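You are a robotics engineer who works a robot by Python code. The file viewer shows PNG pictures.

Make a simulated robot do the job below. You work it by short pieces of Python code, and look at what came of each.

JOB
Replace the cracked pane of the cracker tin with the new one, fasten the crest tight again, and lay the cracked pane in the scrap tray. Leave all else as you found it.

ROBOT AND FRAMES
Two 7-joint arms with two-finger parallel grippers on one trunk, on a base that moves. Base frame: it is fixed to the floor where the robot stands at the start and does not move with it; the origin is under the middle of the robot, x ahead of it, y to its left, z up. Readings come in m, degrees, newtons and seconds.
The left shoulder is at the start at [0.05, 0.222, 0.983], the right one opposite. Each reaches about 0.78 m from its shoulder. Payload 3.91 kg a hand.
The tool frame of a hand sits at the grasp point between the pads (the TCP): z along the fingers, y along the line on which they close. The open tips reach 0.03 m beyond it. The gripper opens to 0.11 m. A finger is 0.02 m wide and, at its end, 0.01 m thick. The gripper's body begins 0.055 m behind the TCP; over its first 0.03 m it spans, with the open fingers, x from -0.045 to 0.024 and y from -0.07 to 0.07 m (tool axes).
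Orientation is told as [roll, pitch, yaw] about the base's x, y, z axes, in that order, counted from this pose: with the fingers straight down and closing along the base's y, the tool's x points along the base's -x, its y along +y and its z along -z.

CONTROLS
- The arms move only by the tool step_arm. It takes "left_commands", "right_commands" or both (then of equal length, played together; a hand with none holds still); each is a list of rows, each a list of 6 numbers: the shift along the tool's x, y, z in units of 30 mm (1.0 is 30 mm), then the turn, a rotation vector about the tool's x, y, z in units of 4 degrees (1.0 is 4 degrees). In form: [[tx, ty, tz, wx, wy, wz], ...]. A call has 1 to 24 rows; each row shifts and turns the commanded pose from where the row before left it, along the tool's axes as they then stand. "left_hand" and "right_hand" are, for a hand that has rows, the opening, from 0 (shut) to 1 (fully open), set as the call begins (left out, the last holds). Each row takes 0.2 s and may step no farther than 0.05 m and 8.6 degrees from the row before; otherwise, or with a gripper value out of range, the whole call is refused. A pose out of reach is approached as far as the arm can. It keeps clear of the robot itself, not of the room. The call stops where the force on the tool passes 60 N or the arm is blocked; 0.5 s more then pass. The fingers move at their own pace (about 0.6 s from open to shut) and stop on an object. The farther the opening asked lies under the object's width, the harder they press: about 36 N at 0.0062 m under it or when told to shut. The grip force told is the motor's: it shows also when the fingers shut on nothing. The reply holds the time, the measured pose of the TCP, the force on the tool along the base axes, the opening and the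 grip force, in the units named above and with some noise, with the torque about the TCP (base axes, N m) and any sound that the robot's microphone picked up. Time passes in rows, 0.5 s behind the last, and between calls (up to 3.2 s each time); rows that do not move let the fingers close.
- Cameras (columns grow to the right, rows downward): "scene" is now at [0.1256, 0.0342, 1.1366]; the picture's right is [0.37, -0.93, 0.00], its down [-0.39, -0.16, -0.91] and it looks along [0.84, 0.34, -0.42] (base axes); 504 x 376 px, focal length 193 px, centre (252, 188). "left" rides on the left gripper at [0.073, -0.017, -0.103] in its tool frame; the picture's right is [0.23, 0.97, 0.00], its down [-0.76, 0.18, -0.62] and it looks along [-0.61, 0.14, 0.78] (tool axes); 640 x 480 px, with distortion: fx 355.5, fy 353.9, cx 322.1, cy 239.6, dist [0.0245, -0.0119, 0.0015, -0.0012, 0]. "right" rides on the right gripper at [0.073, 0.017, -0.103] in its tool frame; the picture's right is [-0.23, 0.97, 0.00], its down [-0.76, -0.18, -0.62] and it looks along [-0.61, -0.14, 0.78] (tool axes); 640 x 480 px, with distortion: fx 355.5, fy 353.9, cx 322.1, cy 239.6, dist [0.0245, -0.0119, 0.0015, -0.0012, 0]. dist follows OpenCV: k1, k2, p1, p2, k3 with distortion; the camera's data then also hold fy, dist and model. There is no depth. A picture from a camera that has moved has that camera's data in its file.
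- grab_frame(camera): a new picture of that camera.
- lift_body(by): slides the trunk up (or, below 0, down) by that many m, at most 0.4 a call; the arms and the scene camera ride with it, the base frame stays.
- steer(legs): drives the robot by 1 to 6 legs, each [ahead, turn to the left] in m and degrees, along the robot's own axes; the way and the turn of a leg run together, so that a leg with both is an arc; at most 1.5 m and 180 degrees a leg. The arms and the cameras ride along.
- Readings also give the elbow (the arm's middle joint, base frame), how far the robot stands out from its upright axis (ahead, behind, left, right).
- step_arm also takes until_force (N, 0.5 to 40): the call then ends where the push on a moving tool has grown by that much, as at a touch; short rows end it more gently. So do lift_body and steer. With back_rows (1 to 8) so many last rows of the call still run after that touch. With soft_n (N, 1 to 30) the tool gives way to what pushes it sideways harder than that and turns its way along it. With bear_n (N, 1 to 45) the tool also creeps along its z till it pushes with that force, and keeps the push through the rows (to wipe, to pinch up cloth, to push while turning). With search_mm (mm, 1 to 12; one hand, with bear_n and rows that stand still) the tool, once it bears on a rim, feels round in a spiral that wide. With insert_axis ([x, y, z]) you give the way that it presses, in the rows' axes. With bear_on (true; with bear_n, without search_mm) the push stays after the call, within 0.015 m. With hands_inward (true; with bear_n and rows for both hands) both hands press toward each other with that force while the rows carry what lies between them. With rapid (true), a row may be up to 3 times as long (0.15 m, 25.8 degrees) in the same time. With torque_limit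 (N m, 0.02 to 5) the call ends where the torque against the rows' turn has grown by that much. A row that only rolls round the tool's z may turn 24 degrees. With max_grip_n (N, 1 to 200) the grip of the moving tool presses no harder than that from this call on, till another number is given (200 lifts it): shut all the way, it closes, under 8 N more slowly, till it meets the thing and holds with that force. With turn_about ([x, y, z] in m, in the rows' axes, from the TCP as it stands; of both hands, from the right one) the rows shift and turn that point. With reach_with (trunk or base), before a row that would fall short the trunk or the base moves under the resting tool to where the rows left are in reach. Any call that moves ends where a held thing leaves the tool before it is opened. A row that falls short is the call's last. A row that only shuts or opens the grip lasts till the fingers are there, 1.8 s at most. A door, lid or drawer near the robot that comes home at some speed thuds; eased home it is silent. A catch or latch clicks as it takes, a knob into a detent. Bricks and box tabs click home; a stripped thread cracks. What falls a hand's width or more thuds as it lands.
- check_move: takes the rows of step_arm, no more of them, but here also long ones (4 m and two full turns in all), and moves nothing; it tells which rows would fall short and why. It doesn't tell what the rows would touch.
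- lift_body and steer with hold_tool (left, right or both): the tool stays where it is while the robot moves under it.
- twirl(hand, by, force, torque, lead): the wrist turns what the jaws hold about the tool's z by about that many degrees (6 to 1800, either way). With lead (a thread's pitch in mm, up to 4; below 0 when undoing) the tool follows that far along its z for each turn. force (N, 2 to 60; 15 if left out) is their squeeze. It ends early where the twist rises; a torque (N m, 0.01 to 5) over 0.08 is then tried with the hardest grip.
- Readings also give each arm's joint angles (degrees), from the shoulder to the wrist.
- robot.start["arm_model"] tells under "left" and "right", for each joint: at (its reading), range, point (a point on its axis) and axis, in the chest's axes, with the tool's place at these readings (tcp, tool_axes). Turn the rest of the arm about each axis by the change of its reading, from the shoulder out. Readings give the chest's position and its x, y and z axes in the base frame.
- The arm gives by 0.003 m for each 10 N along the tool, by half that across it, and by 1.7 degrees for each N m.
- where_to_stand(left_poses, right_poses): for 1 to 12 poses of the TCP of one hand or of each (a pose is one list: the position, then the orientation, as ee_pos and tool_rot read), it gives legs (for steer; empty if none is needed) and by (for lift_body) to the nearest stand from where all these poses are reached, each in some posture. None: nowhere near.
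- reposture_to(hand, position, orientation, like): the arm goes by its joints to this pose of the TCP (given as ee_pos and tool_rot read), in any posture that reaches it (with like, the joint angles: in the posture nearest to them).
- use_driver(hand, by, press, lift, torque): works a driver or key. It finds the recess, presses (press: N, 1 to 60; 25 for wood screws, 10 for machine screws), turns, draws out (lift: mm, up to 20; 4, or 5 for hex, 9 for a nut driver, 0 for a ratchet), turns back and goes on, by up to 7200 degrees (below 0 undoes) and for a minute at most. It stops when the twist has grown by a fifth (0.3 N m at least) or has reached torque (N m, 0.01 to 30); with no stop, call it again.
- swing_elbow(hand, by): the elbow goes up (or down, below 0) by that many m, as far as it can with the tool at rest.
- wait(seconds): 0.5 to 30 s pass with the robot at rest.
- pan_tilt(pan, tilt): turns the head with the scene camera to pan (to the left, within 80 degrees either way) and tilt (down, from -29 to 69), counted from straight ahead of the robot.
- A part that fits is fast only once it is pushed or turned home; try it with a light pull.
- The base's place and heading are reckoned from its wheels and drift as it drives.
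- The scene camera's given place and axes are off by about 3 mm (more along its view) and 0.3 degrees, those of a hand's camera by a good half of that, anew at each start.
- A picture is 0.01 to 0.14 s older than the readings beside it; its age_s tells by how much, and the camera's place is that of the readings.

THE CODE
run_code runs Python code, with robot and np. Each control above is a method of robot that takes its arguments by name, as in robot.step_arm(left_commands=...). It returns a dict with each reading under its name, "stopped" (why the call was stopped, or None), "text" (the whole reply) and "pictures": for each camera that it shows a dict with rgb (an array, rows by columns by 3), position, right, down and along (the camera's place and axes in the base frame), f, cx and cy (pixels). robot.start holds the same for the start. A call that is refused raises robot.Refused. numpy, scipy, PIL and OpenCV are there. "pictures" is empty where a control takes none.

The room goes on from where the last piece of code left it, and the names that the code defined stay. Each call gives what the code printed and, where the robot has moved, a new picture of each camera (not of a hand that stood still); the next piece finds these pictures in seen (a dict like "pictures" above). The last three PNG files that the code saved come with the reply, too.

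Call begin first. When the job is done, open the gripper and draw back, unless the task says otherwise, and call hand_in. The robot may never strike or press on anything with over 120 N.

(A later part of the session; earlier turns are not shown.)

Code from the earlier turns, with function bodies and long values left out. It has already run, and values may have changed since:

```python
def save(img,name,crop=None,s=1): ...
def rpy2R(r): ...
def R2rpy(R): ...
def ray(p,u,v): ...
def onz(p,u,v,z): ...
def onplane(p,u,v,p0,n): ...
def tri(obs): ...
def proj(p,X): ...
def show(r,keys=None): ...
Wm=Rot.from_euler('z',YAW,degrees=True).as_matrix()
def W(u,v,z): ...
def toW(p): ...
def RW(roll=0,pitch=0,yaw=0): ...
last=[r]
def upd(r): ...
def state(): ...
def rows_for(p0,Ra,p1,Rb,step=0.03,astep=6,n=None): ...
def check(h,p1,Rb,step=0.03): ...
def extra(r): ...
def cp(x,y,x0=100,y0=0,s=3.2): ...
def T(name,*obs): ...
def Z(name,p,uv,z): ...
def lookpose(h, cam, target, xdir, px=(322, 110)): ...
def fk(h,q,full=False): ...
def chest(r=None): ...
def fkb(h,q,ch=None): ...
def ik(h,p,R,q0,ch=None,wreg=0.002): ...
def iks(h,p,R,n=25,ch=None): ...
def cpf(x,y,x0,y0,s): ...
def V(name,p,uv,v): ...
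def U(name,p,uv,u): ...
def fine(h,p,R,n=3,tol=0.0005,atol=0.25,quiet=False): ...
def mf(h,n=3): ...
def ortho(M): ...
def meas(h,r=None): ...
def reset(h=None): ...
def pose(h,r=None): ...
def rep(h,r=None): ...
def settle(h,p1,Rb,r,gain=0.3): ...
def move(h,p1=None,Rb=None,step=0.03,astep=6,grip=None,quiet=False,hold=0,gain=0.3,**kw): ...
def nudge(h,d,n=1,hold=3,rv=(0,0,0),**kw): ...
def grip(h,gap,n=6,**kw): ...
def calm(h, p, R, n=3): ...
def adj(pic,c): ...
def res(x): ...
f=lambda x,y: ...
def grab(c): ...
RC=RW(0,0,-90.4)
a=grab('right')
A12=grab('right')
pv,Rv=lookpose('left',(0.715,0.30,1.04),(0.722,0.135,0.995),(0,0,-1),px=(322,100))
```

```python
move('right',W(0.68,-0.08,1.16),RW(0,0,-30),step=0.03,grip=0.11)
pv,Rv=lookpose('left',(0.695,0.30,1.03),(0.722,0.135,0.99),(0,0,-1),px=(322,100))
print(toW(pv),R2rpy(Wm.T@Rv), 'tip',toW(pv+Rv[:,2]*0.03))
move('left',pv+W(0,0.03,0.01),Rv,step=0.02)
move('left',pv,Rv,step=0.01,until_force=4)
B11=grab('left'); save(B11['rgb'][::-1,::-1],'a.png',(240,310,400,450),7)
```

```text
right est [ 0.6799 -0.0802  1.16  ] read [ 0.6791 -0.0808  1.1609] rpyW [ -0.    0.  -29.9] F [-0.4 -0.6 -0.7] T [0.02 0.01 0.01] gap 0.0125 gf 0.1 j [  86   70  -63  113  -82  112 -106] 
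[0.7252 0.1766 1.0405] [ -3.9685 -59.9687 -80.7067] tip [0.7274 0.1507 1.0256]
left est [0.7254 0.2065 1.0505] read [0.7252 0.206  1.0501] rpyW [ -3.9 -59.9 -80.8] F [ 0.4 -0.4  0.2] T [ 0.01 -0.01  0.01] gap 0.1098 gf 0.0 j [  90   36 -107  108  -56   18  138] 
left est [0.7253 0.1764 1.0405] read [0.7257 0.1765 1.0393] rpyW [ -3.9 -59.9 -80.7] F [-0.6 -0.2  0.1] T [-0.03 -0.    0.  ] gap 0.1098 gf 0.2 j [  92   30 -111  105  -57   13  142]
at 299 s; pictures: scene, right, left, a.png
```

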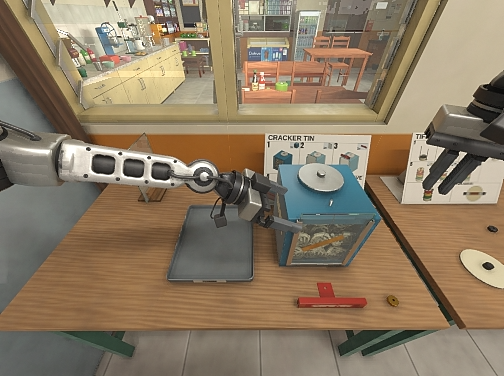

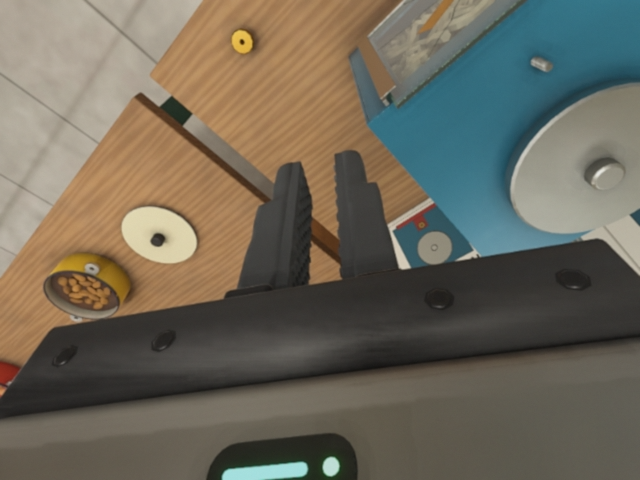

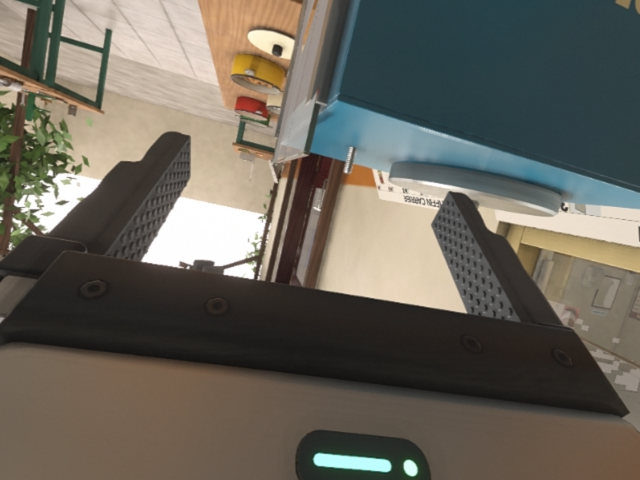

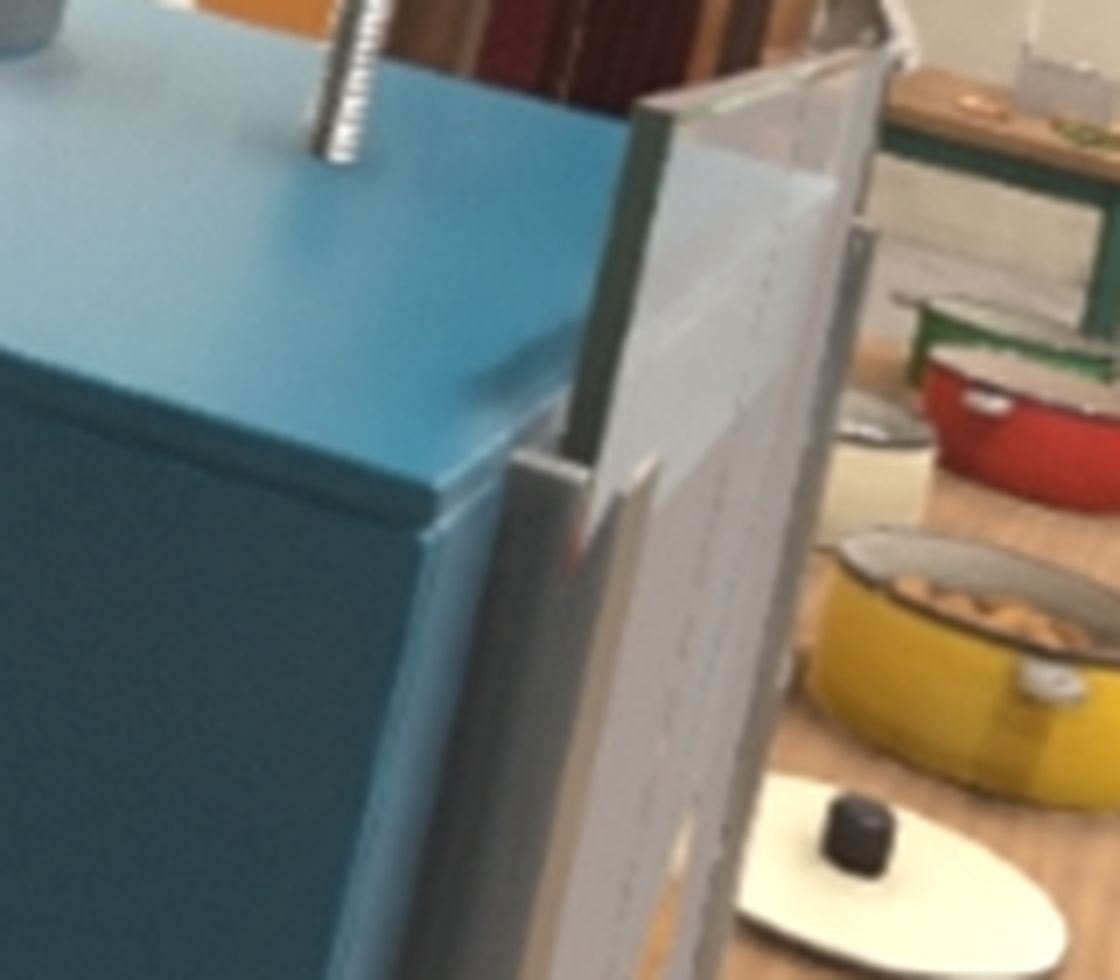

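```python
move('left',pv+W(0,0.15,0.06),Rv,step=0.02)
pf,Rf=lookpose('right',(0.545,0.04,1.12),(0.722,0.04,0.96),(-1,0,-1),px=(322,110))
print(toW(pf),R2rpy(Wm.T@Rf))
c=check('right',pf,Rf)
move('right',pf,Rf,grip=1)
A13=grab('right'); save(A13['rgb'][::-1,::-1],'a.png',(120,230,520,480),3.6)
```

```text
left est [0.7255 0.3264 1.1005] read [0.7254 0.3255 1.1007] rpyW [ -4.  -60.  -80.7] F [-0.5  0.2  0.6] T [0. 0. 0.] gap 0.1098 gf 0.1 j [ 91  59 -98 113 -45  37 124] 
[0.66   0.0307 1.0662] [  4.3519 -29.9447   0.    ]
right hand would fall short: row 8 (row 8: joint 4 at its end (1 is at the shoulder); short by 0.015 m and 4.0 degrees; the last pose is in reach with the trunk moved by -0.1 m; with reach_with the robot looks for a place from which the rows are in reach)
right est [0.6629 0.0185 1.0776] read [0.663  0.018  1.0773] rpyW [  4.6 -26.9  -3.3] F [-0.2  0.5 -0.5] T [-0.01  0.01  0.05] gap 0.1101 gf 0.1 j [  72   72  -68  144 -113   85 -108] 
     right hand out of reach, approached as far as the arm can : row 8 (row 8: joint 4 at its end (1 is at the shoulder); short by 0.015 m and 4.0 degrees)
  NOT THERE by [ 0.0029 -0.0122  0.0114]
at 303 s; pictures: scene, right, left, a.png
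```

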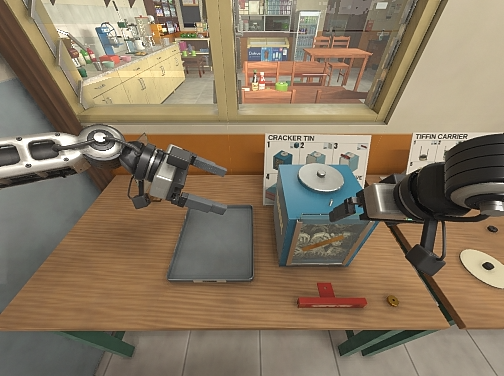

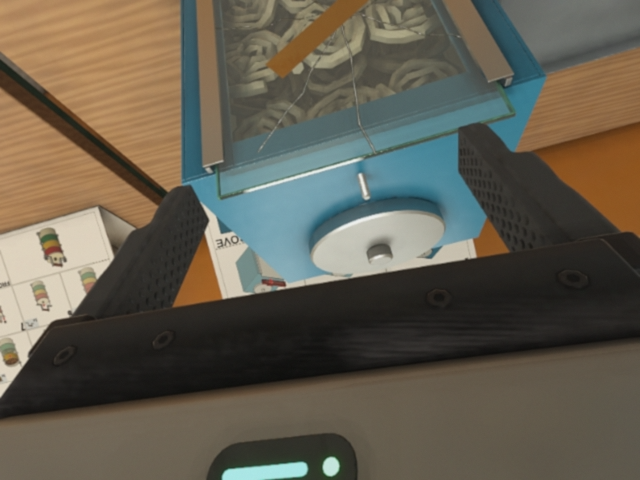

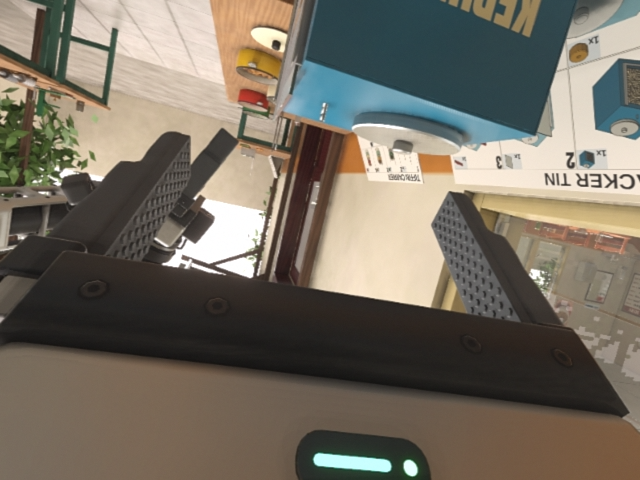

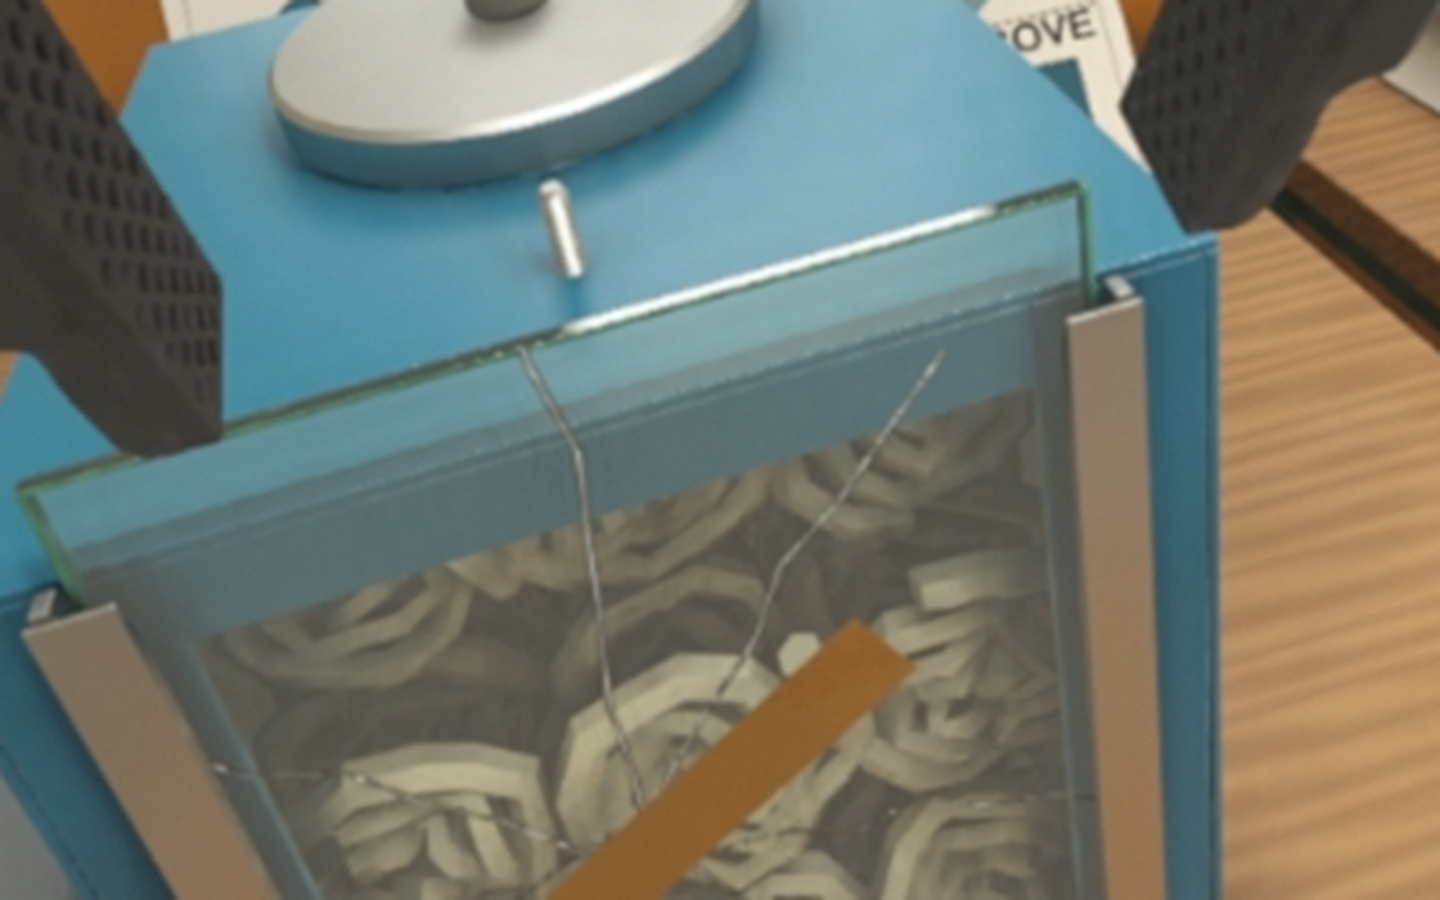

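```python
f=lambda x,y:cpf(x,y,120,230,3.6)
T('stud',(A13,f(552,186)),(A12,cp(712,345,200,0,3.4)))
T('pane TR',(A13,f(1085,184)),(A12,cp(513,829,200,0,3.4)))
for n,xy in dict(paneTL=(17,490),paneTR=(1087,187)).items(): U(n,A13,f(*xy),0.7212)
for n,xy in dict(lipL_out=(23,632),lipL_in=(115,604),lipR_in=(1068,319),lipR_out=(1141,300),sideL_in=(55,590),sideL_inF=(48,618),sideR_in=(1105,281),sideR_inF=(1116,298)).items(): Z(n,A13,f(*xy),0.9905)
Z('tin corner R',A13,f(1216,236),0.9925)
for xy in [(1085,184),(20,485),(530,343)]: Z('pane top',A13,f(*xy),1.0142)
for xy in [(513,829),(318,0),(400,380)]: Z('pane top12',A12,cp(*xy,200,0,3.4),1.0142)
move('right',W(0.66,-0.08,1.15),RW(0,0,-60))
pn,Rn=lookpose('left',(0.72,0.50,1.12),(1.07,0.69,0.88),(-1,0,-1),px=(322,110))
print(toW(pn),R2rpy(Wm.T@Rn))
c=check('left',pn,Rn)
o=iks('left',pn,Rn)
```

```text
stud [0.7705 0.0392 1.0112] [0.0017, 0.0017]
pane TR [ 0.7218 -0.0488  1.0128] [0.0011, 0.0011]
paneTL [0.7212 0.1253 1.014 ]
paneTR [ 0.7212 -0.0497  1.0134]
lipL_out [0.7175 0.1326 0.9905]
lipL_in [0.7175 0.1187 0.9905]
lipR_in [ 0.7171 -0.0428  0.9905]
lipR_out [ 0.7165 -0.0561  0.9905]
sideL_in [0.7246 0.1294 0.9905]
sideL_inF [0.7189 0.1292 0.9905]
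sideR_in [ 0.7238 -0.0533  0.9905]
sideR_inF [ 0.7188 -0.0527  0.9905]
tin corner R [ 0.7247 -0.0755  0.9925]
pane top [ 0.721  -0.0493  1.0142]
pane top [0.7219 0.125  1.0142]
pane top [0.7208 0.0464 1.0142]
pane top12 [ 0.7219 -0.0462  1.0142]
pane top12 [0.7231 0.0983 1.0142]
pane top12 [0.7215 0.048  1.0142]
right est [ 0.6603 -0.0798  1.1496] read [ 0.6609 -0.0794  1.1487] rpyW [ -0.    0.1 -60. ] F [-0.1 -0.1  0. ] T [-0.02  0.02 -0.01] gap 0.1101 gf 0.0 j [ 82  73 -60 118 -81 111 -74] 
[0.8306 0.5556 1.0895] [ 17.3095 -37.3398   4.3264]
left hand would fall short: row 14, 15, 16, 17, 18 (row 14: joint 5, 7 at its end (1 is at the shoulder); short by 0.012 m and 6.0 degrees; another posture of the arm reaches the last pose; with reach_with the robot looks for a place from which the rows are in reach)
33 [ 103.   57. -106.  111. -127.   80. -111.] elbow [0.54 0.71 1.27]
32 [ 109.   55. -115.  111.   56.  -77.   72.] elbow [0.54 0.7  1.29]
23 [ 116.   53. -124.  111.   58.  -73.   75.] elbow [0.54 0.7  1.31]
23 [  74.   56.  -71.  111. -137.   92. -121.] elbow [0.54 0.7  1.19]
21 [ 70.  56. -66. 111.  42. -94.  57.] elbow [0.54 0.7  1.18]
16 [ 58.  51. -50. 111.  35. -99.  50.] elbow [0.54 0.69 1.14]
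10 [  47.   43.  -34.  111.   25. -105.   40.] elbow [0.54 0.66 1.1 ]
6 [  35.    5.    1.  111.  -16. -109.   -3.] elbow [0.55 0.49 1.01]
at 305 s; pictures: scene, right
```

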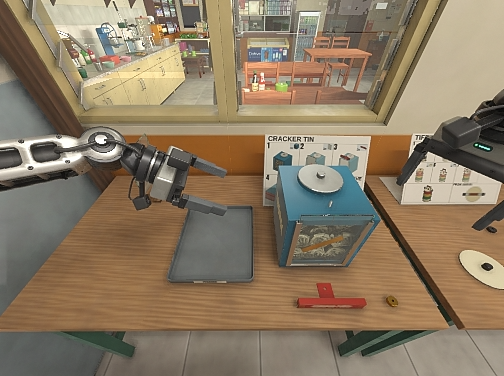

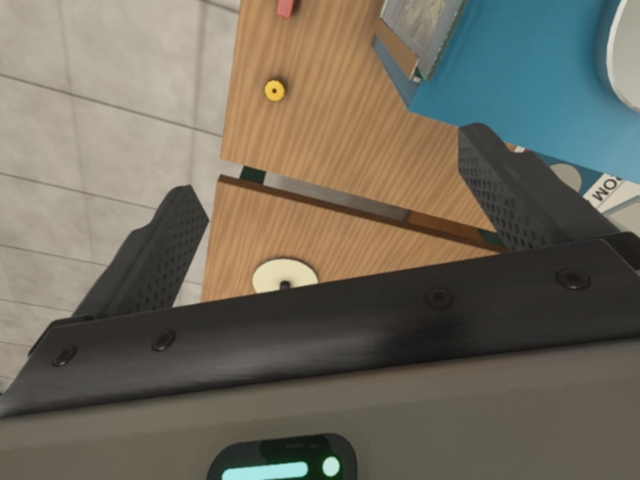

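```python
pn,Rn=lookpose('left',(0.72,0.46,1.15),(1.07,0.69,0.88),(0,0,1),px=(322,110))
print(toW(pn),R2rpy(Wm.T@Rn), 'z',toW(Rn[:,2]))
q,e,ea=ik('left',pn,Rn,[90,50,-100,110,-110,70,60]); print(q,e,ea)
pm_=W(0.72,0.42,1.15); Rm_=RW(0,0,-100)
c=check('left',pm_,Rm_)
move('left',pm_,Rm_)
c=check('left',pn,Rn)
```

```text
[0.7939 0.4975 1.0532] [  -4.321    75.141  -146.6894] z [ 0.7641  0.5923 -0.2557]
[  96.4456   35.5618 -126.7342  119.4226 -161.      108.9878  129.895 ] 9.43333485662019e-06 0.006388568434670977
every row is in reach
left est [0.7202 0.4201 1.1503] read [0.7206 0.4207 1.1503] rpyW [  -0.1   -0.  -100. ] F [-0.1  0.6  0. ] T [ 0.   -0.03  0.  ] gap 0.1098 gf 0.1 j [ 121   44 -109  107  -68   87  139] 
every row is in reach
at 308 s; pictures: scene, left
```

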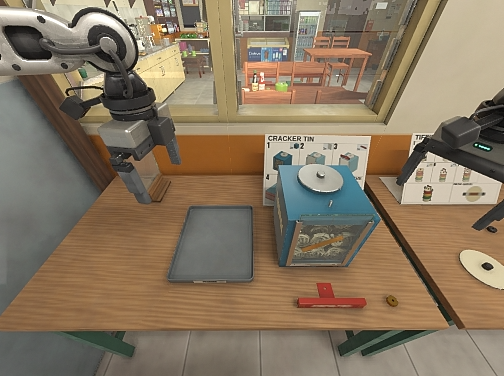

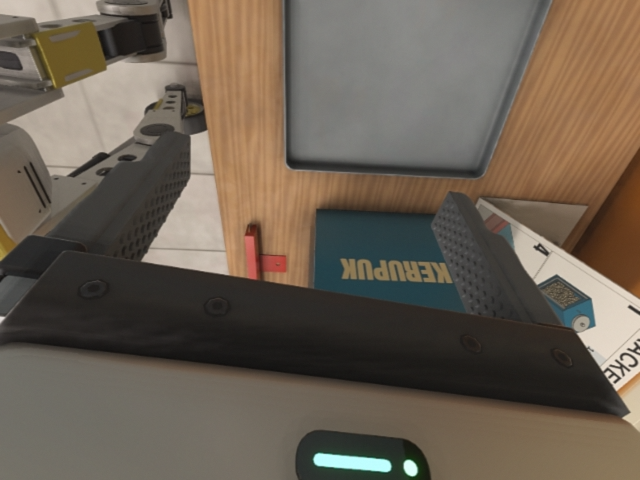

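```python
def RZX(z,x):
    z=np.array(z,float); z/=np.linalg.norm(z); x=np.array(x,float); x=x-z*(z@x); x/=np.linalg.norm(x)
    return Wm@np.stack([x,np.cross(z,x),z],1)
for nm,p_,R_ in [('grasp up',W(1.03,0.69,0.90),RZX((1,0,-0.2),(0,0,1))),('grasp down',W(1.03,0.69,0.90),RZX((1,0,-0.2),(0,0,-1))),('hand-over up',W(0.66,0.30,1.05),RZX((0,-1,-0.2),(0,0,1))),('hand-over down',W(0.66,0.30,1.05),RZX((0,-1,-0.2),(0,0,-1)))]:
    print(nm); o=iks('left',p_,R_,n=15)
```

```text
grasp up
grasp down
hand-over up
26 [  64.   61.  -91.  118.  -20.   29. -100.] elbow [0.51 0.72 1.17]
26 [ 62.  61. -89. 118. -22.  30. -98.] elbow [0.5  0.72 1.16]
26 [ 62.  61. -88. 118. -23.  30. -97.] elbow [0.5  0.72 1.16]
26 [ 35.  56. -56. 118. -49.  39. -76.] elbow [0.47 0.7  1.1 ]
26 [ 14.  39. -25. 118. -72.  59. -61.] elbow [0.43 0.65 1.01]
26 [ 13.  38. -24. 118. -73.  61. -60.] elbow [0.43 0.64 1.01]
26 [ 38.  58. -60. 118. -46.  37. -78.] elbow [0.48 0.71 1.11]
26 [ 35.  57. -56. 118. -49.  39. -76.] elbow [0.47 0.71 1.1 ]
hand-over down
26 [ 66.  61. -93. 118. -18.  29.  79.] elbow [0.51 0.72 1.17]
26 [ 63.  61. -89. 118. -21.  30.  82.] elbow [0.5  0.72 1.16]
26 [ 12.  37. -23. 118. -74.  61. 120.] elbow [0.43 0.64 1.  ]
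26 [ 14.  40. -26. 118. -71.  58. 119.] elbow [0.43 0.65 1.02]
26 [ 15.  42. -28. 118. 110. -56. -62.] elbow [0.44 0.66 1.02]
25 [  6.   9.  -2. 118.  88. -90. -56.] elbow [0.41 0.51 0.95]
9 [  97.   54. -131.  118. -155.  -30. -138.] elbow [0.55 0.7  1.25]
5 [ 105.   49. -142.  118.   40.   35.   29.] elbow [0.56 0.68 1.28]
at 308 s; pictures: none, as the robot has not moved
```

```python
move('left',pn,Rn)
N1=grab('left'); save(N1,'a.png',(180,0,460,260),4)
```

```text
left est [0.794  0.4978 1.0533] read [0.7936 0.4977 1.0524] rpyW [  -4.2   75.1 -146.5] F [ 0.1 -0.5  0.1] T [0.   0.01 0.  ] gap 0.1098 gf 0.0 j [ 111   23 -144  120 -146  101  146]
at 311 s; pictures: scene, left, a.png
```

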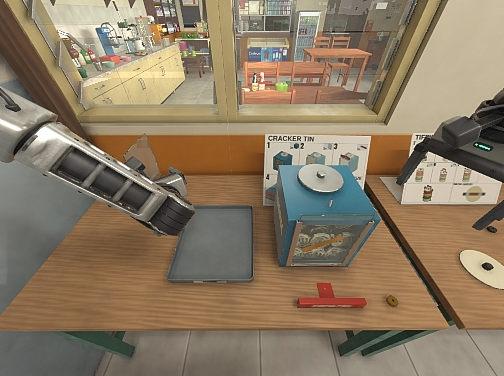

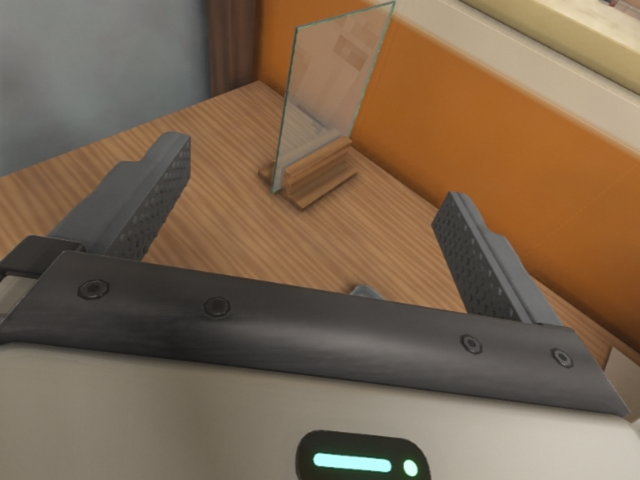

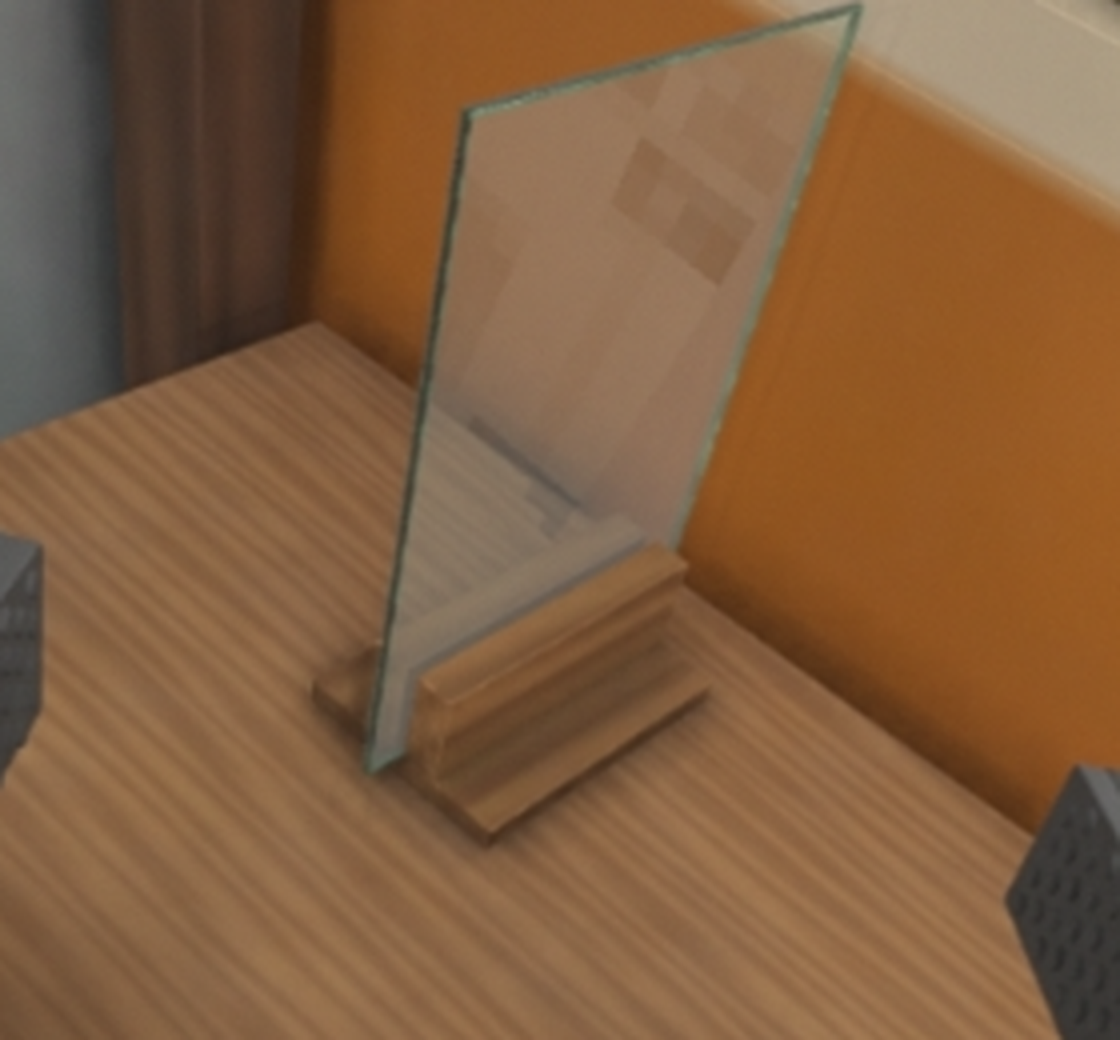

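```python
f=lambda x,y:cp(x,y,180,0,4)
nb=Z('near bottom',N1,f(372,771),0.752)
for xy in [(490,843),(710,693),(312,697)]: Z('stand',N1,f(*xy),0.742)
V('near top',N1,f(467,110),nb[1]);V('far top',N1,f(859,6),nb[1]);
c0,Rc0=chest()
for dz in (-0.2,-0.25):
  ch=(c0+[0,0,dz],Rc0)
  for nm,p_,R_ in [('grasp up',W(1.03,0.70,0.92),RZX((1,0,-0.1),(0,0,1))),('pre up',W(0.92,0.70,0.93),RZX((1,0,-0.1),(0,0,1))),('lifted',W(1.03,0.70,0.99),RZX((1,0,-0.1),(0,0,1)))]:
    print(dz,nm); o=iks('left',p_,R_,n=12,ch=ch)
```

```text
near bottom [1.0073 0.7017 0.752 ]
stand [1.0238 0.6535 0.742 ]
stand [1.1624 0.6505 0.742 ]
stand [1.0237 0.7512 0.742 ]
near top [1.0096 0.7017 0.9889]
far top [1.1934 0.7017 0.9854]
-0.2 grasp up
50 [  55.   42.  -32.   52. -105.   14.  -24.] elbow [0.56 0.66 0.92]
50 [ 76.  51. -85.  52. -81.  -4. -12.] elbow [0.56 0.68 0.99]
50 [  51.   34.  -13.   52. -114.   22.  -34.] elbow [0.56 0.63 0.9 ]
50 [ 71.  50. -73.  52. -64.  -1. -36.] elbow [0.56 0.68 0.97]
50 [ 70.  50. -73.  52. -58.  -1. -43.] elbow [0.55 0.68 0.97]
50 [ 70.  50. -71.  52. -12.  -0. -90.] elbow [0.55 0.68 0.97]
50 [ 70.  50. -72.  52. -31.  -0. -70.] elbow [0.55 0.68 0.97]
41 [  50.   26.    6.   52. -123.   29.  -44.] elbow [0.58 0.6  0.88]
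-0.2 pre up
56 [ 69.  75. -80.  88. -25. -15. -68.] elbow [0.45 0.75 1.01]
56 [ 52.  73. -59.  88. -11. -13. -88.] elbow [0.45 0.75 0.98]
56 [ 51.  73. -57.  88.  -9. -13. -91.] elbow [0.45 0.75 0.98]
55 [ 78.  75. -92.  88. -31. -16. -60.] elbow [0.45 0.75 1.02]
50 [  36.   68.  -36.   88.   15.  -13. -122.] elbow [0.44 0.74 0.95]
44 [  87.   75. -103.   88.  -35.  -17.  -52.] elbow [0.46 0.75 1.03]
33 [  23.   43.    3.   88. -131.   30.   -6.] elbow [0.46 0.67 0.85]
32 [  26.   29.   17.   88. -132.   41.  -24.] elbow [0.49 0.61 0.81]
-0.2 lifted
50 [  76.   52.  -69.   56. -114.    9.   11.] elbow [0.55 0.69 1.  ]
50 [  66.   48.  -46.   56. -114.   17.   -3.] elbow [0.56 0.68 0.96]
42 [  94.   53. -105.   56.  -40.   -3.  -41.] elbow [0.55 0.69 1.05]
41 [  95.   53. -106.   56.  -44.   -4.  -36.] elbow [0.56 0.69 1.05]
40 [  57.   36.  -14.   56. -124.   29.  -21.] elbow [0.57 0.64 0.92]
39 [  57.   36.  -12.   56. -125.   30.  -22.] elbow [0.57 0.64 0.92]
31 [  56.   27.    5.   56. -133.   37.  -32.] elbow [0.59 0.6  0.91]
3 [ 61.  44. -32.  56.  62. -22. 169.] elbow [0.56 0.66 0.94]
-0.25 grasp up
53 [ 84.  53. -90.  55.   1.  -2. -91.] elbow [0.55 0.69 0.97]
51 [  63.   47.  -44.   55. -113.   15.   -6.] elbow [0.56 0.67 0.9 ]
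49 [ 88.  53. -98.  55. -43.  -3. -42.] elbow [0.56 0.69 0.98]
48 [ 89.  53. -99.  55. -47.  -4. -37.] elbow [0.56 0.69 0.98]
42 [  55.   36.  -14.   55. -122.   27.  -23.] elbow [0.57 0.64 0.86]
41 [  55.   35.  -11.   55. -123.   27.  -25.] elbow [0.57 0.63 0.86]
41 [  92.   52. -106.   55.  -60.   -5.  -20.] elbow [0.56 0.69 0.99]
33 [  54.   26.    6.   55. -131.   35.  -35.] elbow [0.59 0.6  0.85]
-0.25 pre up
53 [ 87.  77. -93.  91.  -3. -14. -87.] elbow [0.45 0.75 0.98]
53 [  66.   76.  -67.   91.   13.  -15. -108.] elbow [0.45 0.75 0.96]
53 [  68.   76.  -70.   91.   11.  -14. -105.] elbow [0.45 0.75 0.96]
40 [  98.   76. -107.   91.  -11.  -14.  -75.] elbow [0.45 0.75 0.99]
31 [  28.   47.    1.   91. -133.   35.   -0.] elbow [0.47 0.69 0.82]
29 [  31.   33.   14.   91. -135.   46.  -16.] elbow [0.5  0.63 0.78]
24 [ 111.   75. -123.   91.  -21.  -15.  -62.] elbow [0.45 0.75 1.01]
21 [  35.   65.  -24.   91.   40.  -22. -151.] elbow [0.45 0.73 0.89]
-0.25 lifted
54 [  87.   53.  -79.   56. -108.   12.   12.] elbow [0.55 0.69 0.98]
53 [  79.   52.  -63.   56. -111.   17.    5.] elbow [0.56 0.69 0.96]
51 [  76.   50.  -55.   56. -113.   19.    2.] elbow [0.56 0.68 0.95]
37 [  63.   37.  -16.   56. -127.   34.  -16.] elbow [0.58 0.64 0.9 ]
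37 [  63.   37.  -15.   56. -127.   34.  -17.] elbow [0.58 0.64 0.89]
28 [  62.   28.    3.   56. -136.   41.  -27.] elbow [0.6  0.61 0.88]
26 [ 108.   51. -121.   56.  -38.   -2.  -33.] elbow [0.55 0.69 1.04]
7 [-59. 140.  21.  56. -70. -16.  27.] elbow [0.57 0.65 1.09]
at 311 s; pictures: none, as the robot has not moved
```

```python
move('left',W(0.72,0.45,1.28),RW(0,0,-100))
move('right',W(0.62,-0.17,1.30),RW(0,0,-90))
r=upd(robot.lift_body(by=-0.19)); show(r,['robot','stands','chest pos','trunk']); reset(); rep('left'); rep('right')
RG=RZX((np.cos(np.radians(25)),0,-np.sin(np.radians(25))),(0,0,1))
for p_ in (W(1.032,0.70,0.925),W(1.032,0.70,0.985),W(0.93,0.70,0.97),W(0.80,0.62,1.08)):
    print(toW(p_)); o=iks('left',p_,RG,n=10)
```

```text
left est [0.7202 0.4499 1.2798] read [0.72   0.4493 1.2789] rpyW [  -0.1   -0.  -100.1] F [ 0.8 -0.9  0. ] T [-0.   -0.02 -0.02] gap 0.1098 gf 0.0 j [ 132   43 -103   94  -58  104  131] 
right est [ 0.6269 -0.1557  1.275 ] read [ 0.6262 -0.1557  1.275 ] rpyW [ -0.2   0.5 -85.4] F [-1.  -0.8 -0.4] T [ 0.01 -0.01 -0.03] gap 0.1101 gf 0.1 j [ 168   73 -136  103  -64  116  -67] 
     right hand out of reach, approached as far as the arm can : row 6 (row 6: joint 1, 6 at its end (1 is at the shoulder); short by 0.029 m and 5.0 degrees)
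  NOT THERE by [ 0.0069  0.0143 -0.025 ]
stopped: None
  trunk travel left (down, up) [-0.289, 0.193]
  robot x, y, heading [0.25, 0.3021, 11.8]
  stands out [0.482, 0.293, 0.479, 0.569]
  chest position [0.2512, 0.3037, 1.0476]
left est [0.7206 0.4502 1.0897] read [0.7198 0.45   1.0892] rpyW [  -0.1    0.  -100.3] F [ 0.7  0.6 -0.5] T [-0.01  0.    0.03] gap 0.1098 gf 0.0 j [ 132   43 -104   94  -58  104  131] 
right est [ 0.627  -0.1556  1.0863] read [ 0.627  -0.156   1.0865] rpyW [ -0.2   0.3 -85.3] F [-0.2 -0.2 -0.1] T [-0.04 -0.02 -0.01] gap 0.1101 gf 0.0 j [ 169   73 -137  103  -64  115  -68] 
[1.032 0.7   0.925]
45 [  65.   41.  -37.   47. -119.   36.  -11.] elbow [0.58 0.65 0.96]
45 [  65.   40.  -36.   47. -119.   37.  -11.] elbow [0.58 0.65 0.96]
35 [  61.   35.  -20.   47. -129.   42.  -17.] elbow [0.59 0.63 0.95]
25 [  60.   29.   -4.   47. -139.   46.  -23.] elbow [0.6  0.61 0.93]
9 [ 104.   42. -138.   47.  -14.    8.  -42.] elbow [0.59 0.66 1.09]
9 [ 85.   2.  89.  47. 155.  52. -73.] elbow [0.65 0.5  1.02]
6 [ 105.   41. -141.   47.   -3.    8.  -51.] elbow [0.59 0.65 1.09]
3 [  63.   16.   27.   47. -161.   53.  -39.] elbow [0.62 0.56 0.93]
[1.032 0.7   0.985]
45 [  72.   42.  -39.   47. -119.   43.   -9.] elbow [0.58 0.65 0.99]
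33 [  68.   36.  -21.   47. -131.   48.  -14.] elbow [0.59 0.64 0.97]
24 [  66.   30.   -7.   47. -140.   52.  -20.] elbow [0.6  0.62 0.96]
17 [ 91.   2.  89.  47. 147.  55. -68.] elbow [0.66 0.5  1.06]
3 [ 113.   41. -144.   47.  -21.   13.  -31.] elbow [0.58 0.65 1.12]
3 [  68.   19.   21.   47. -161.   58.  -33.] elbow [0.63 0.57 0.96]
[0.93 0.7  0.97]
49 [  89.   72.  -89.   84. -115.   28.   27.] elbow [0.47 0.74 1.05]
36 [  43.   55.  -16.   84. -128.   52.    6.] elbow [0.49 0.71 0.93]
35 [  42.   52.  -12.   84. -129.   54.    3.] elbow [0.5  0.7  0.92]
29 [  40.   43.   -0.   84. -135.   61.   -4.] elbow [0.52 0.67 0.89]
17 [ -49.  117.   32.   84. -117.   11.   51.] elbow [0.48 0.73 1.13]
17 [  80.   71.  -77.   84.   64.  -31. -155.] elbow [0.47 0.74 1.03]
11 [ 92. -11.  91.  84. 153.  74. -84.] elbow [0.66 0.43 1.05]
10 [  61.   68.  -50.   84.   61.  -38. -162.] elbow [0.48 0.74 1.  ]
[0.8  0.62 1.08]
24 [ -22.   95.   43.  120. -116.   52.   44.] elbow [0.39 0.76 1.08]
24 [  -9.   98.   28.  120. -115.   50.   45.] elbow [0.38 0.76 1.09]
24 [  97.   86.  -74.  120. -117.   57.   41.] elbow [0.4  0.76 1.06]
24 [  41.   75.  -10.  120. -121.   69.   34.] elbow [0.43 0.75 1.  ]
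24 [  65.   84.  -39.  120.   62.  -60. -141.] elbow [0.41 0.76 1.04]
3 [ 78. -20.  54. 120. 156. 110. -62.] elbow [0.64 0.38 1.  ]
3 [  52.   14.   25.  120. -161.  112.  -15.] elbow [0.6  0.54 0.88]
3 [  42.   40.   11.  120.   42.  -97. -169.] elbow [0.52 0.66 0.89]
at 319 s; pictures: scene, right, left
```

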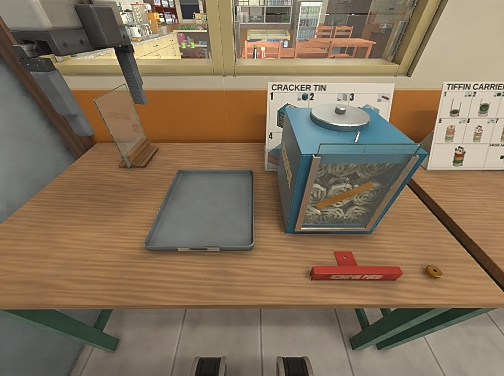

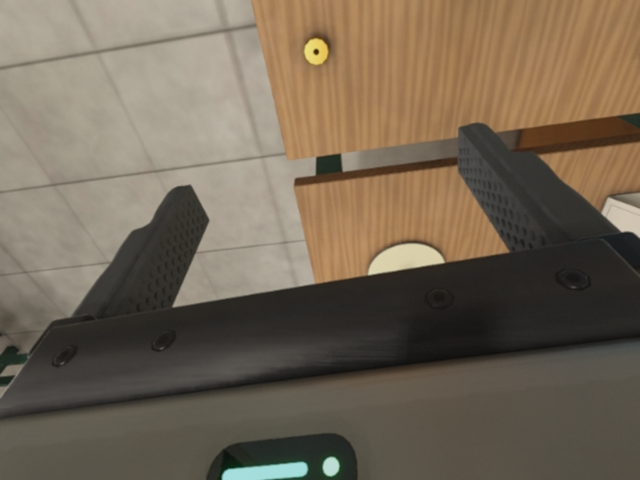

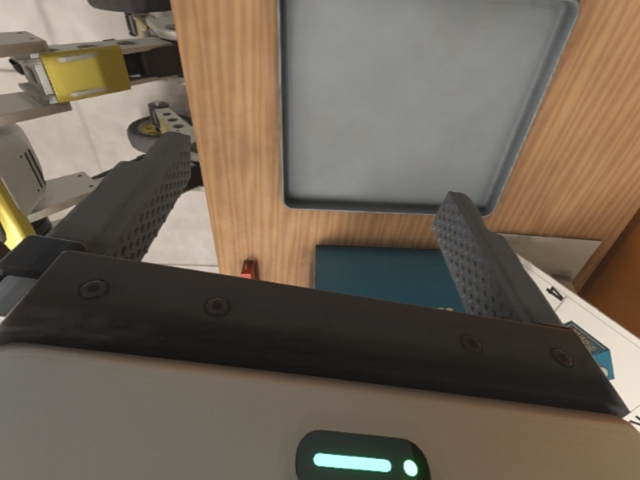

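```python
def repost(h,p,R,like):
    q,e,ea=ik(h,p,R,like); print('ik',q.round(0),round(e,4),round(ea,2))
    r=upd(robot.reposture_to(hand=h,position=[float(x) for x in p],orientation=[float(x) for x in R2rpy(R)],like=[float(x) for x in q]))
    settle(h,p,R,r,0.5); rep(h)
repost('left',W(0.80,0.62,1.08),RG,[90,84,-70,120,-117,57,41])
N2=grab('left'); save(N2,'a.png',(220,0,500,260),4)
```

```text
ik [  92.   86.  -68.  120. -117.   57.   41.] 0.0 0.0
left est [0.8    0.6202 1.0803] read [0.8    0.6205 1.0802] rpyW [ -0.1  65.1 180. ] F [ 0.7 -0.6  0.1] T [-0.01  0.03 -0.01] gap 0.1098 gf 0.0 j [ 100   86  -76  119 -116   58   41]
at 322 s; pictures: scene, left, a.png
```

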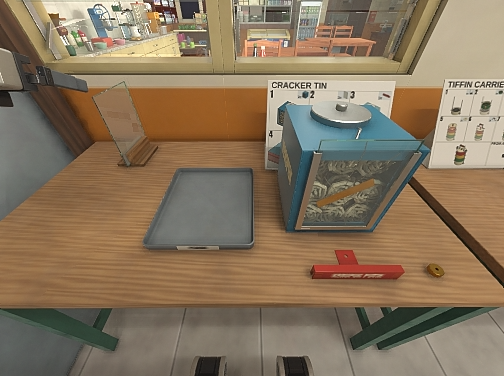

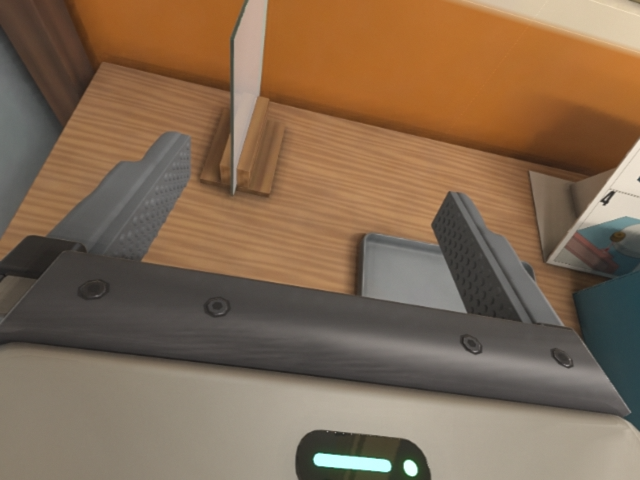

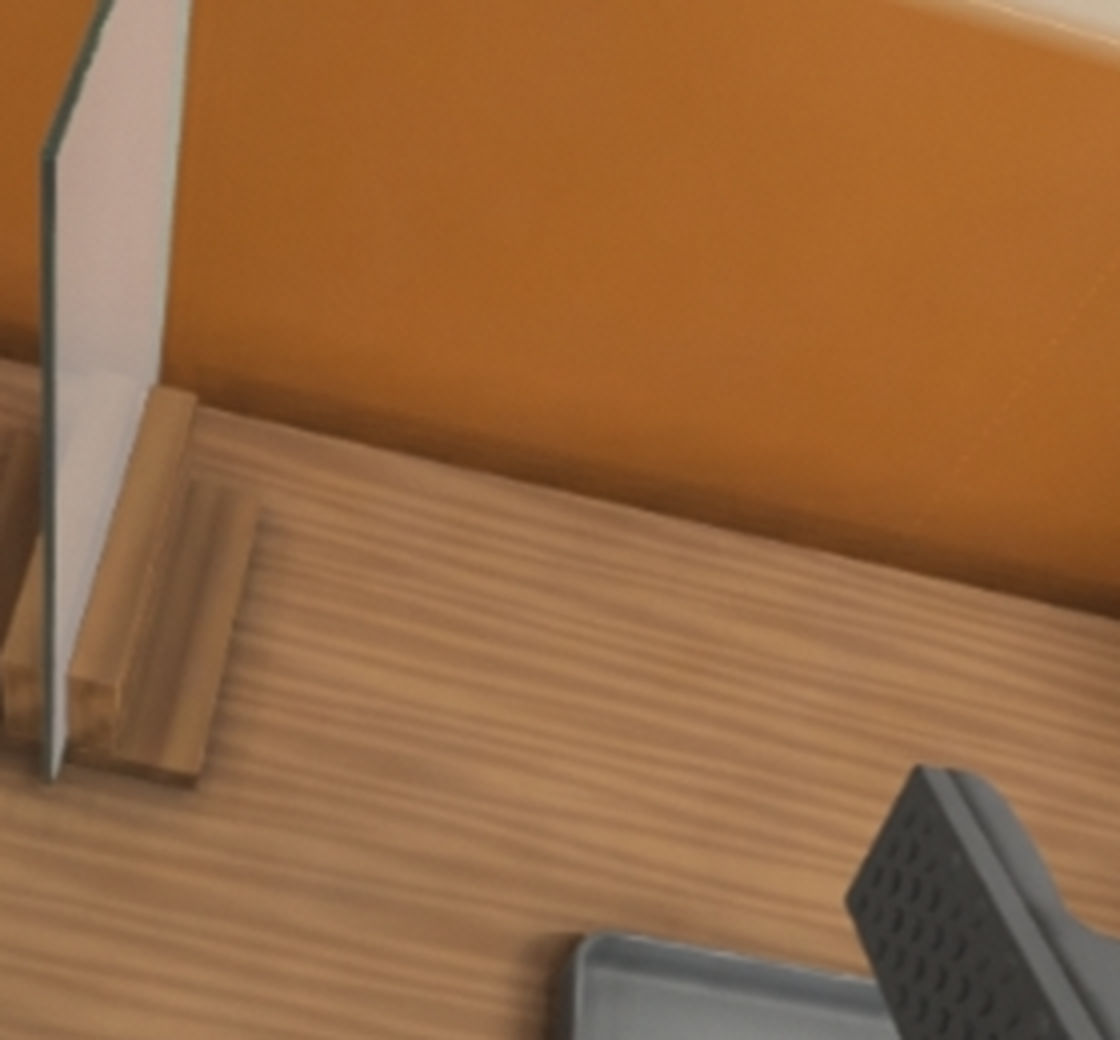

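```python
RG2=RZX((np.cos(np.radians(15)),-0.1,-np.sin(np.radians(15))),(0,0,1))
move('left',W(0.86,0.78,1.03),RG2)
N3=grab('left'); save(N3,'a.png',(240,0,520,260),4)
```

```text
left est [0.8601 0.78   1.0301] read [0.8606 0.7796 1.0293] rpyW [  0.2  75.  174.2] F [-0.  -1.   0.2] T [0.   0.01 0.01] gap 0.1098 gf 0.2 j [ 88  88 -82  84 -67  23 -24]
at 323 s; pictures: scene, left, a.png
```

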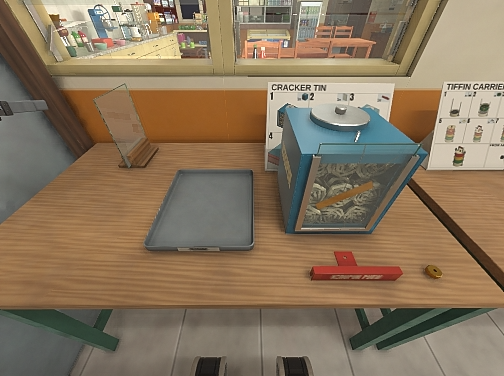

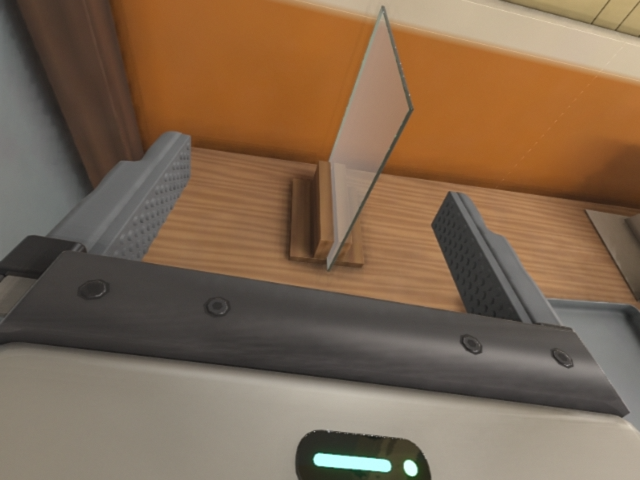

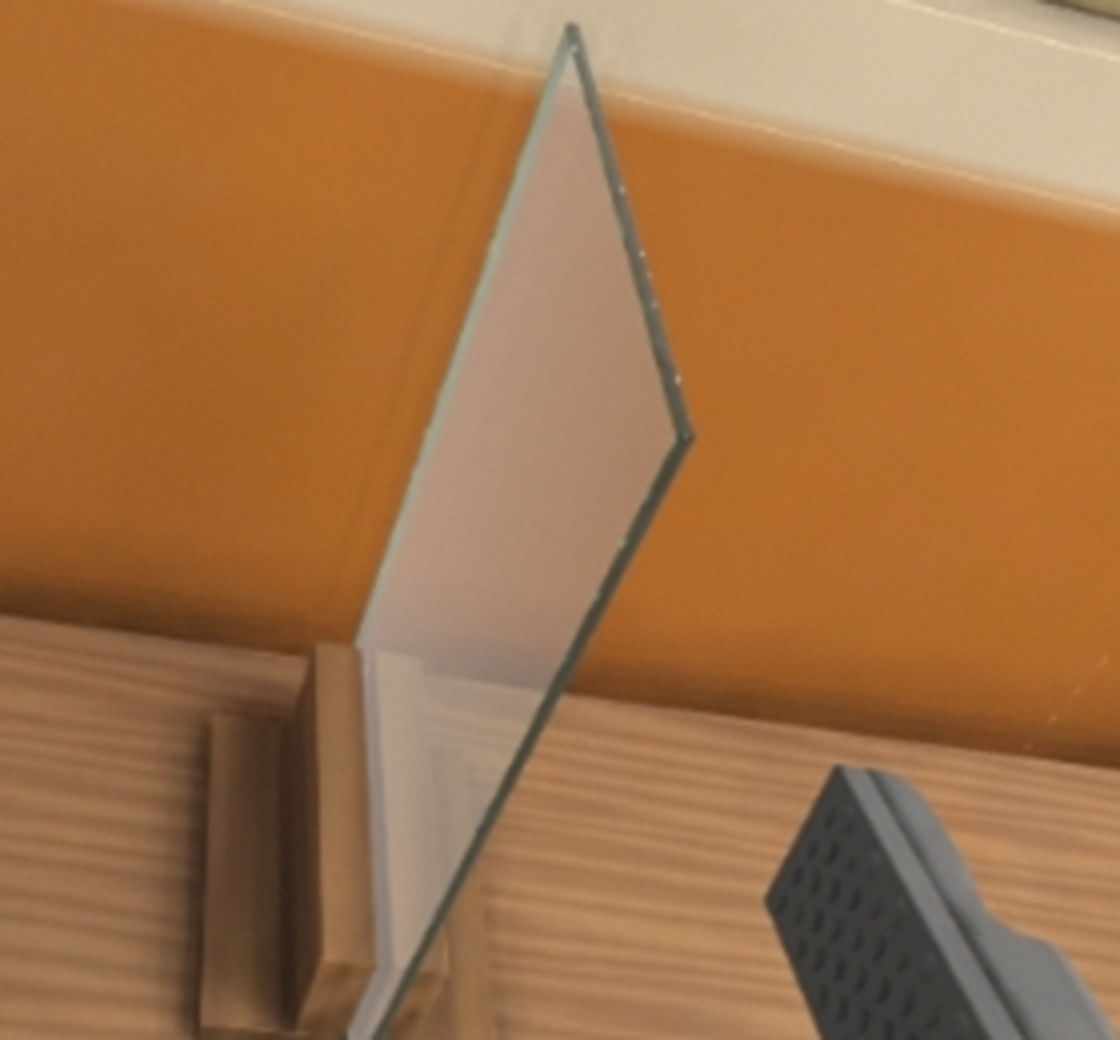

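```python
f1=lambda x,y:cp(x,y,180,0,4); f2=lambda x,y:cp(x,y,220,0,4); f3=lambda x,y:cp(x,y,240,0,4)
NT=toW(T('near top',(N1,f1(467,110)),(N2,f2(48,157)),(N3,f3(686,437))))
NB=toW(T('near bot',(N1,f1(371,771)),(N2,f2(50,782)),(N3,(328,269.5))))
FT=toW(T('far top',(N1,f1(858,6)),(N3,f3(572,24))))
T('block top near',(N1,f1(440,703)),(N2,f2(117,683)))
print(np.linalg.norm(NT-NB),np.linalg.norm(FT-NT))
n=np.cross(NT-NB,FT-NT); n/=np.linalg.norm(n); print(n,np.degrees(np.arcsin(n)))
```

```text
near top [1.0053 0.6976 0.9911] [0.0006, 0.0009, 0.0005]
near bot [1.008  0.702  0.7514] [0.0007, 0.0009, 0.0011]
far top [1.178  0.6942 0.991 ] [0.0003, 0.0003]
block top near [1.0168 0.6815 0.8001] [0.0023, 0.0023]
0.23971794606255664 0.17275067431976818
[0.0198 0.9996 0.0184] [ 1.1352 88.4494  1.0562]
at 323 s; pictures: none, as the robot has not moved
```

```python
up_=(NT-NB)/np.linalg.norm(NT-NB); up_=up_-n*(n@up_); al_=np.cross(n,up_); 
if al_[0]<0: al_=-al_
up_=np.array([0,0,1.])-n*n[2]; up_/=np.linalg.norm(up_); al_=np.cross(n,up_)*np.sign(np.cross(n,up_)[0])
a25=np.radians(25)
RG=RZX(al_*np.cos(a25)-up_*np.sin(a25),up_)
edge=(NT+NB)/2+up_*0.03
PG=W(*(edge+al_*0.025)); print(toW(PG),R2rpy(Wm.T@RG))
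move('left',PG-RG[:,2]*0.12,RG,grip=0.05/0.11)
c=check('left',PG,RG)
move('left',PG-RG[:,2]*0.07,RG,step=0.01)
N4=grab('left'); save(N4,'a.png',(220,0,500,300),3.5)
```

```text
[1.0317 0.6987 0.9012] [ -2.4978  64.9791 176.601 ]
left est [0.9231 0.7    0.9516] read [0.9236 0.6991 0.9501] rpyW [ -2.5  65.1 176.6] F [-0.1  0.3  0.5] T [-0.04 -0.02  0.  ] gap 0.0499 gf 0.2 j [  85   73  -88   86 -118   25   29] 
every row is in reach
left est [0.9681 0.6994 0.9309] read [0.9675 0.699  0.9306] rpyW [ -2.5  64.9 176.6] F [-0.4 -0.1  0.7] T [-0.01 -0.01  0.01] gap 0.0499 gf 0.0 j [  84   64  -88   72 -111   22   21]
at 326 s; pictures: scene, left, a.png
```

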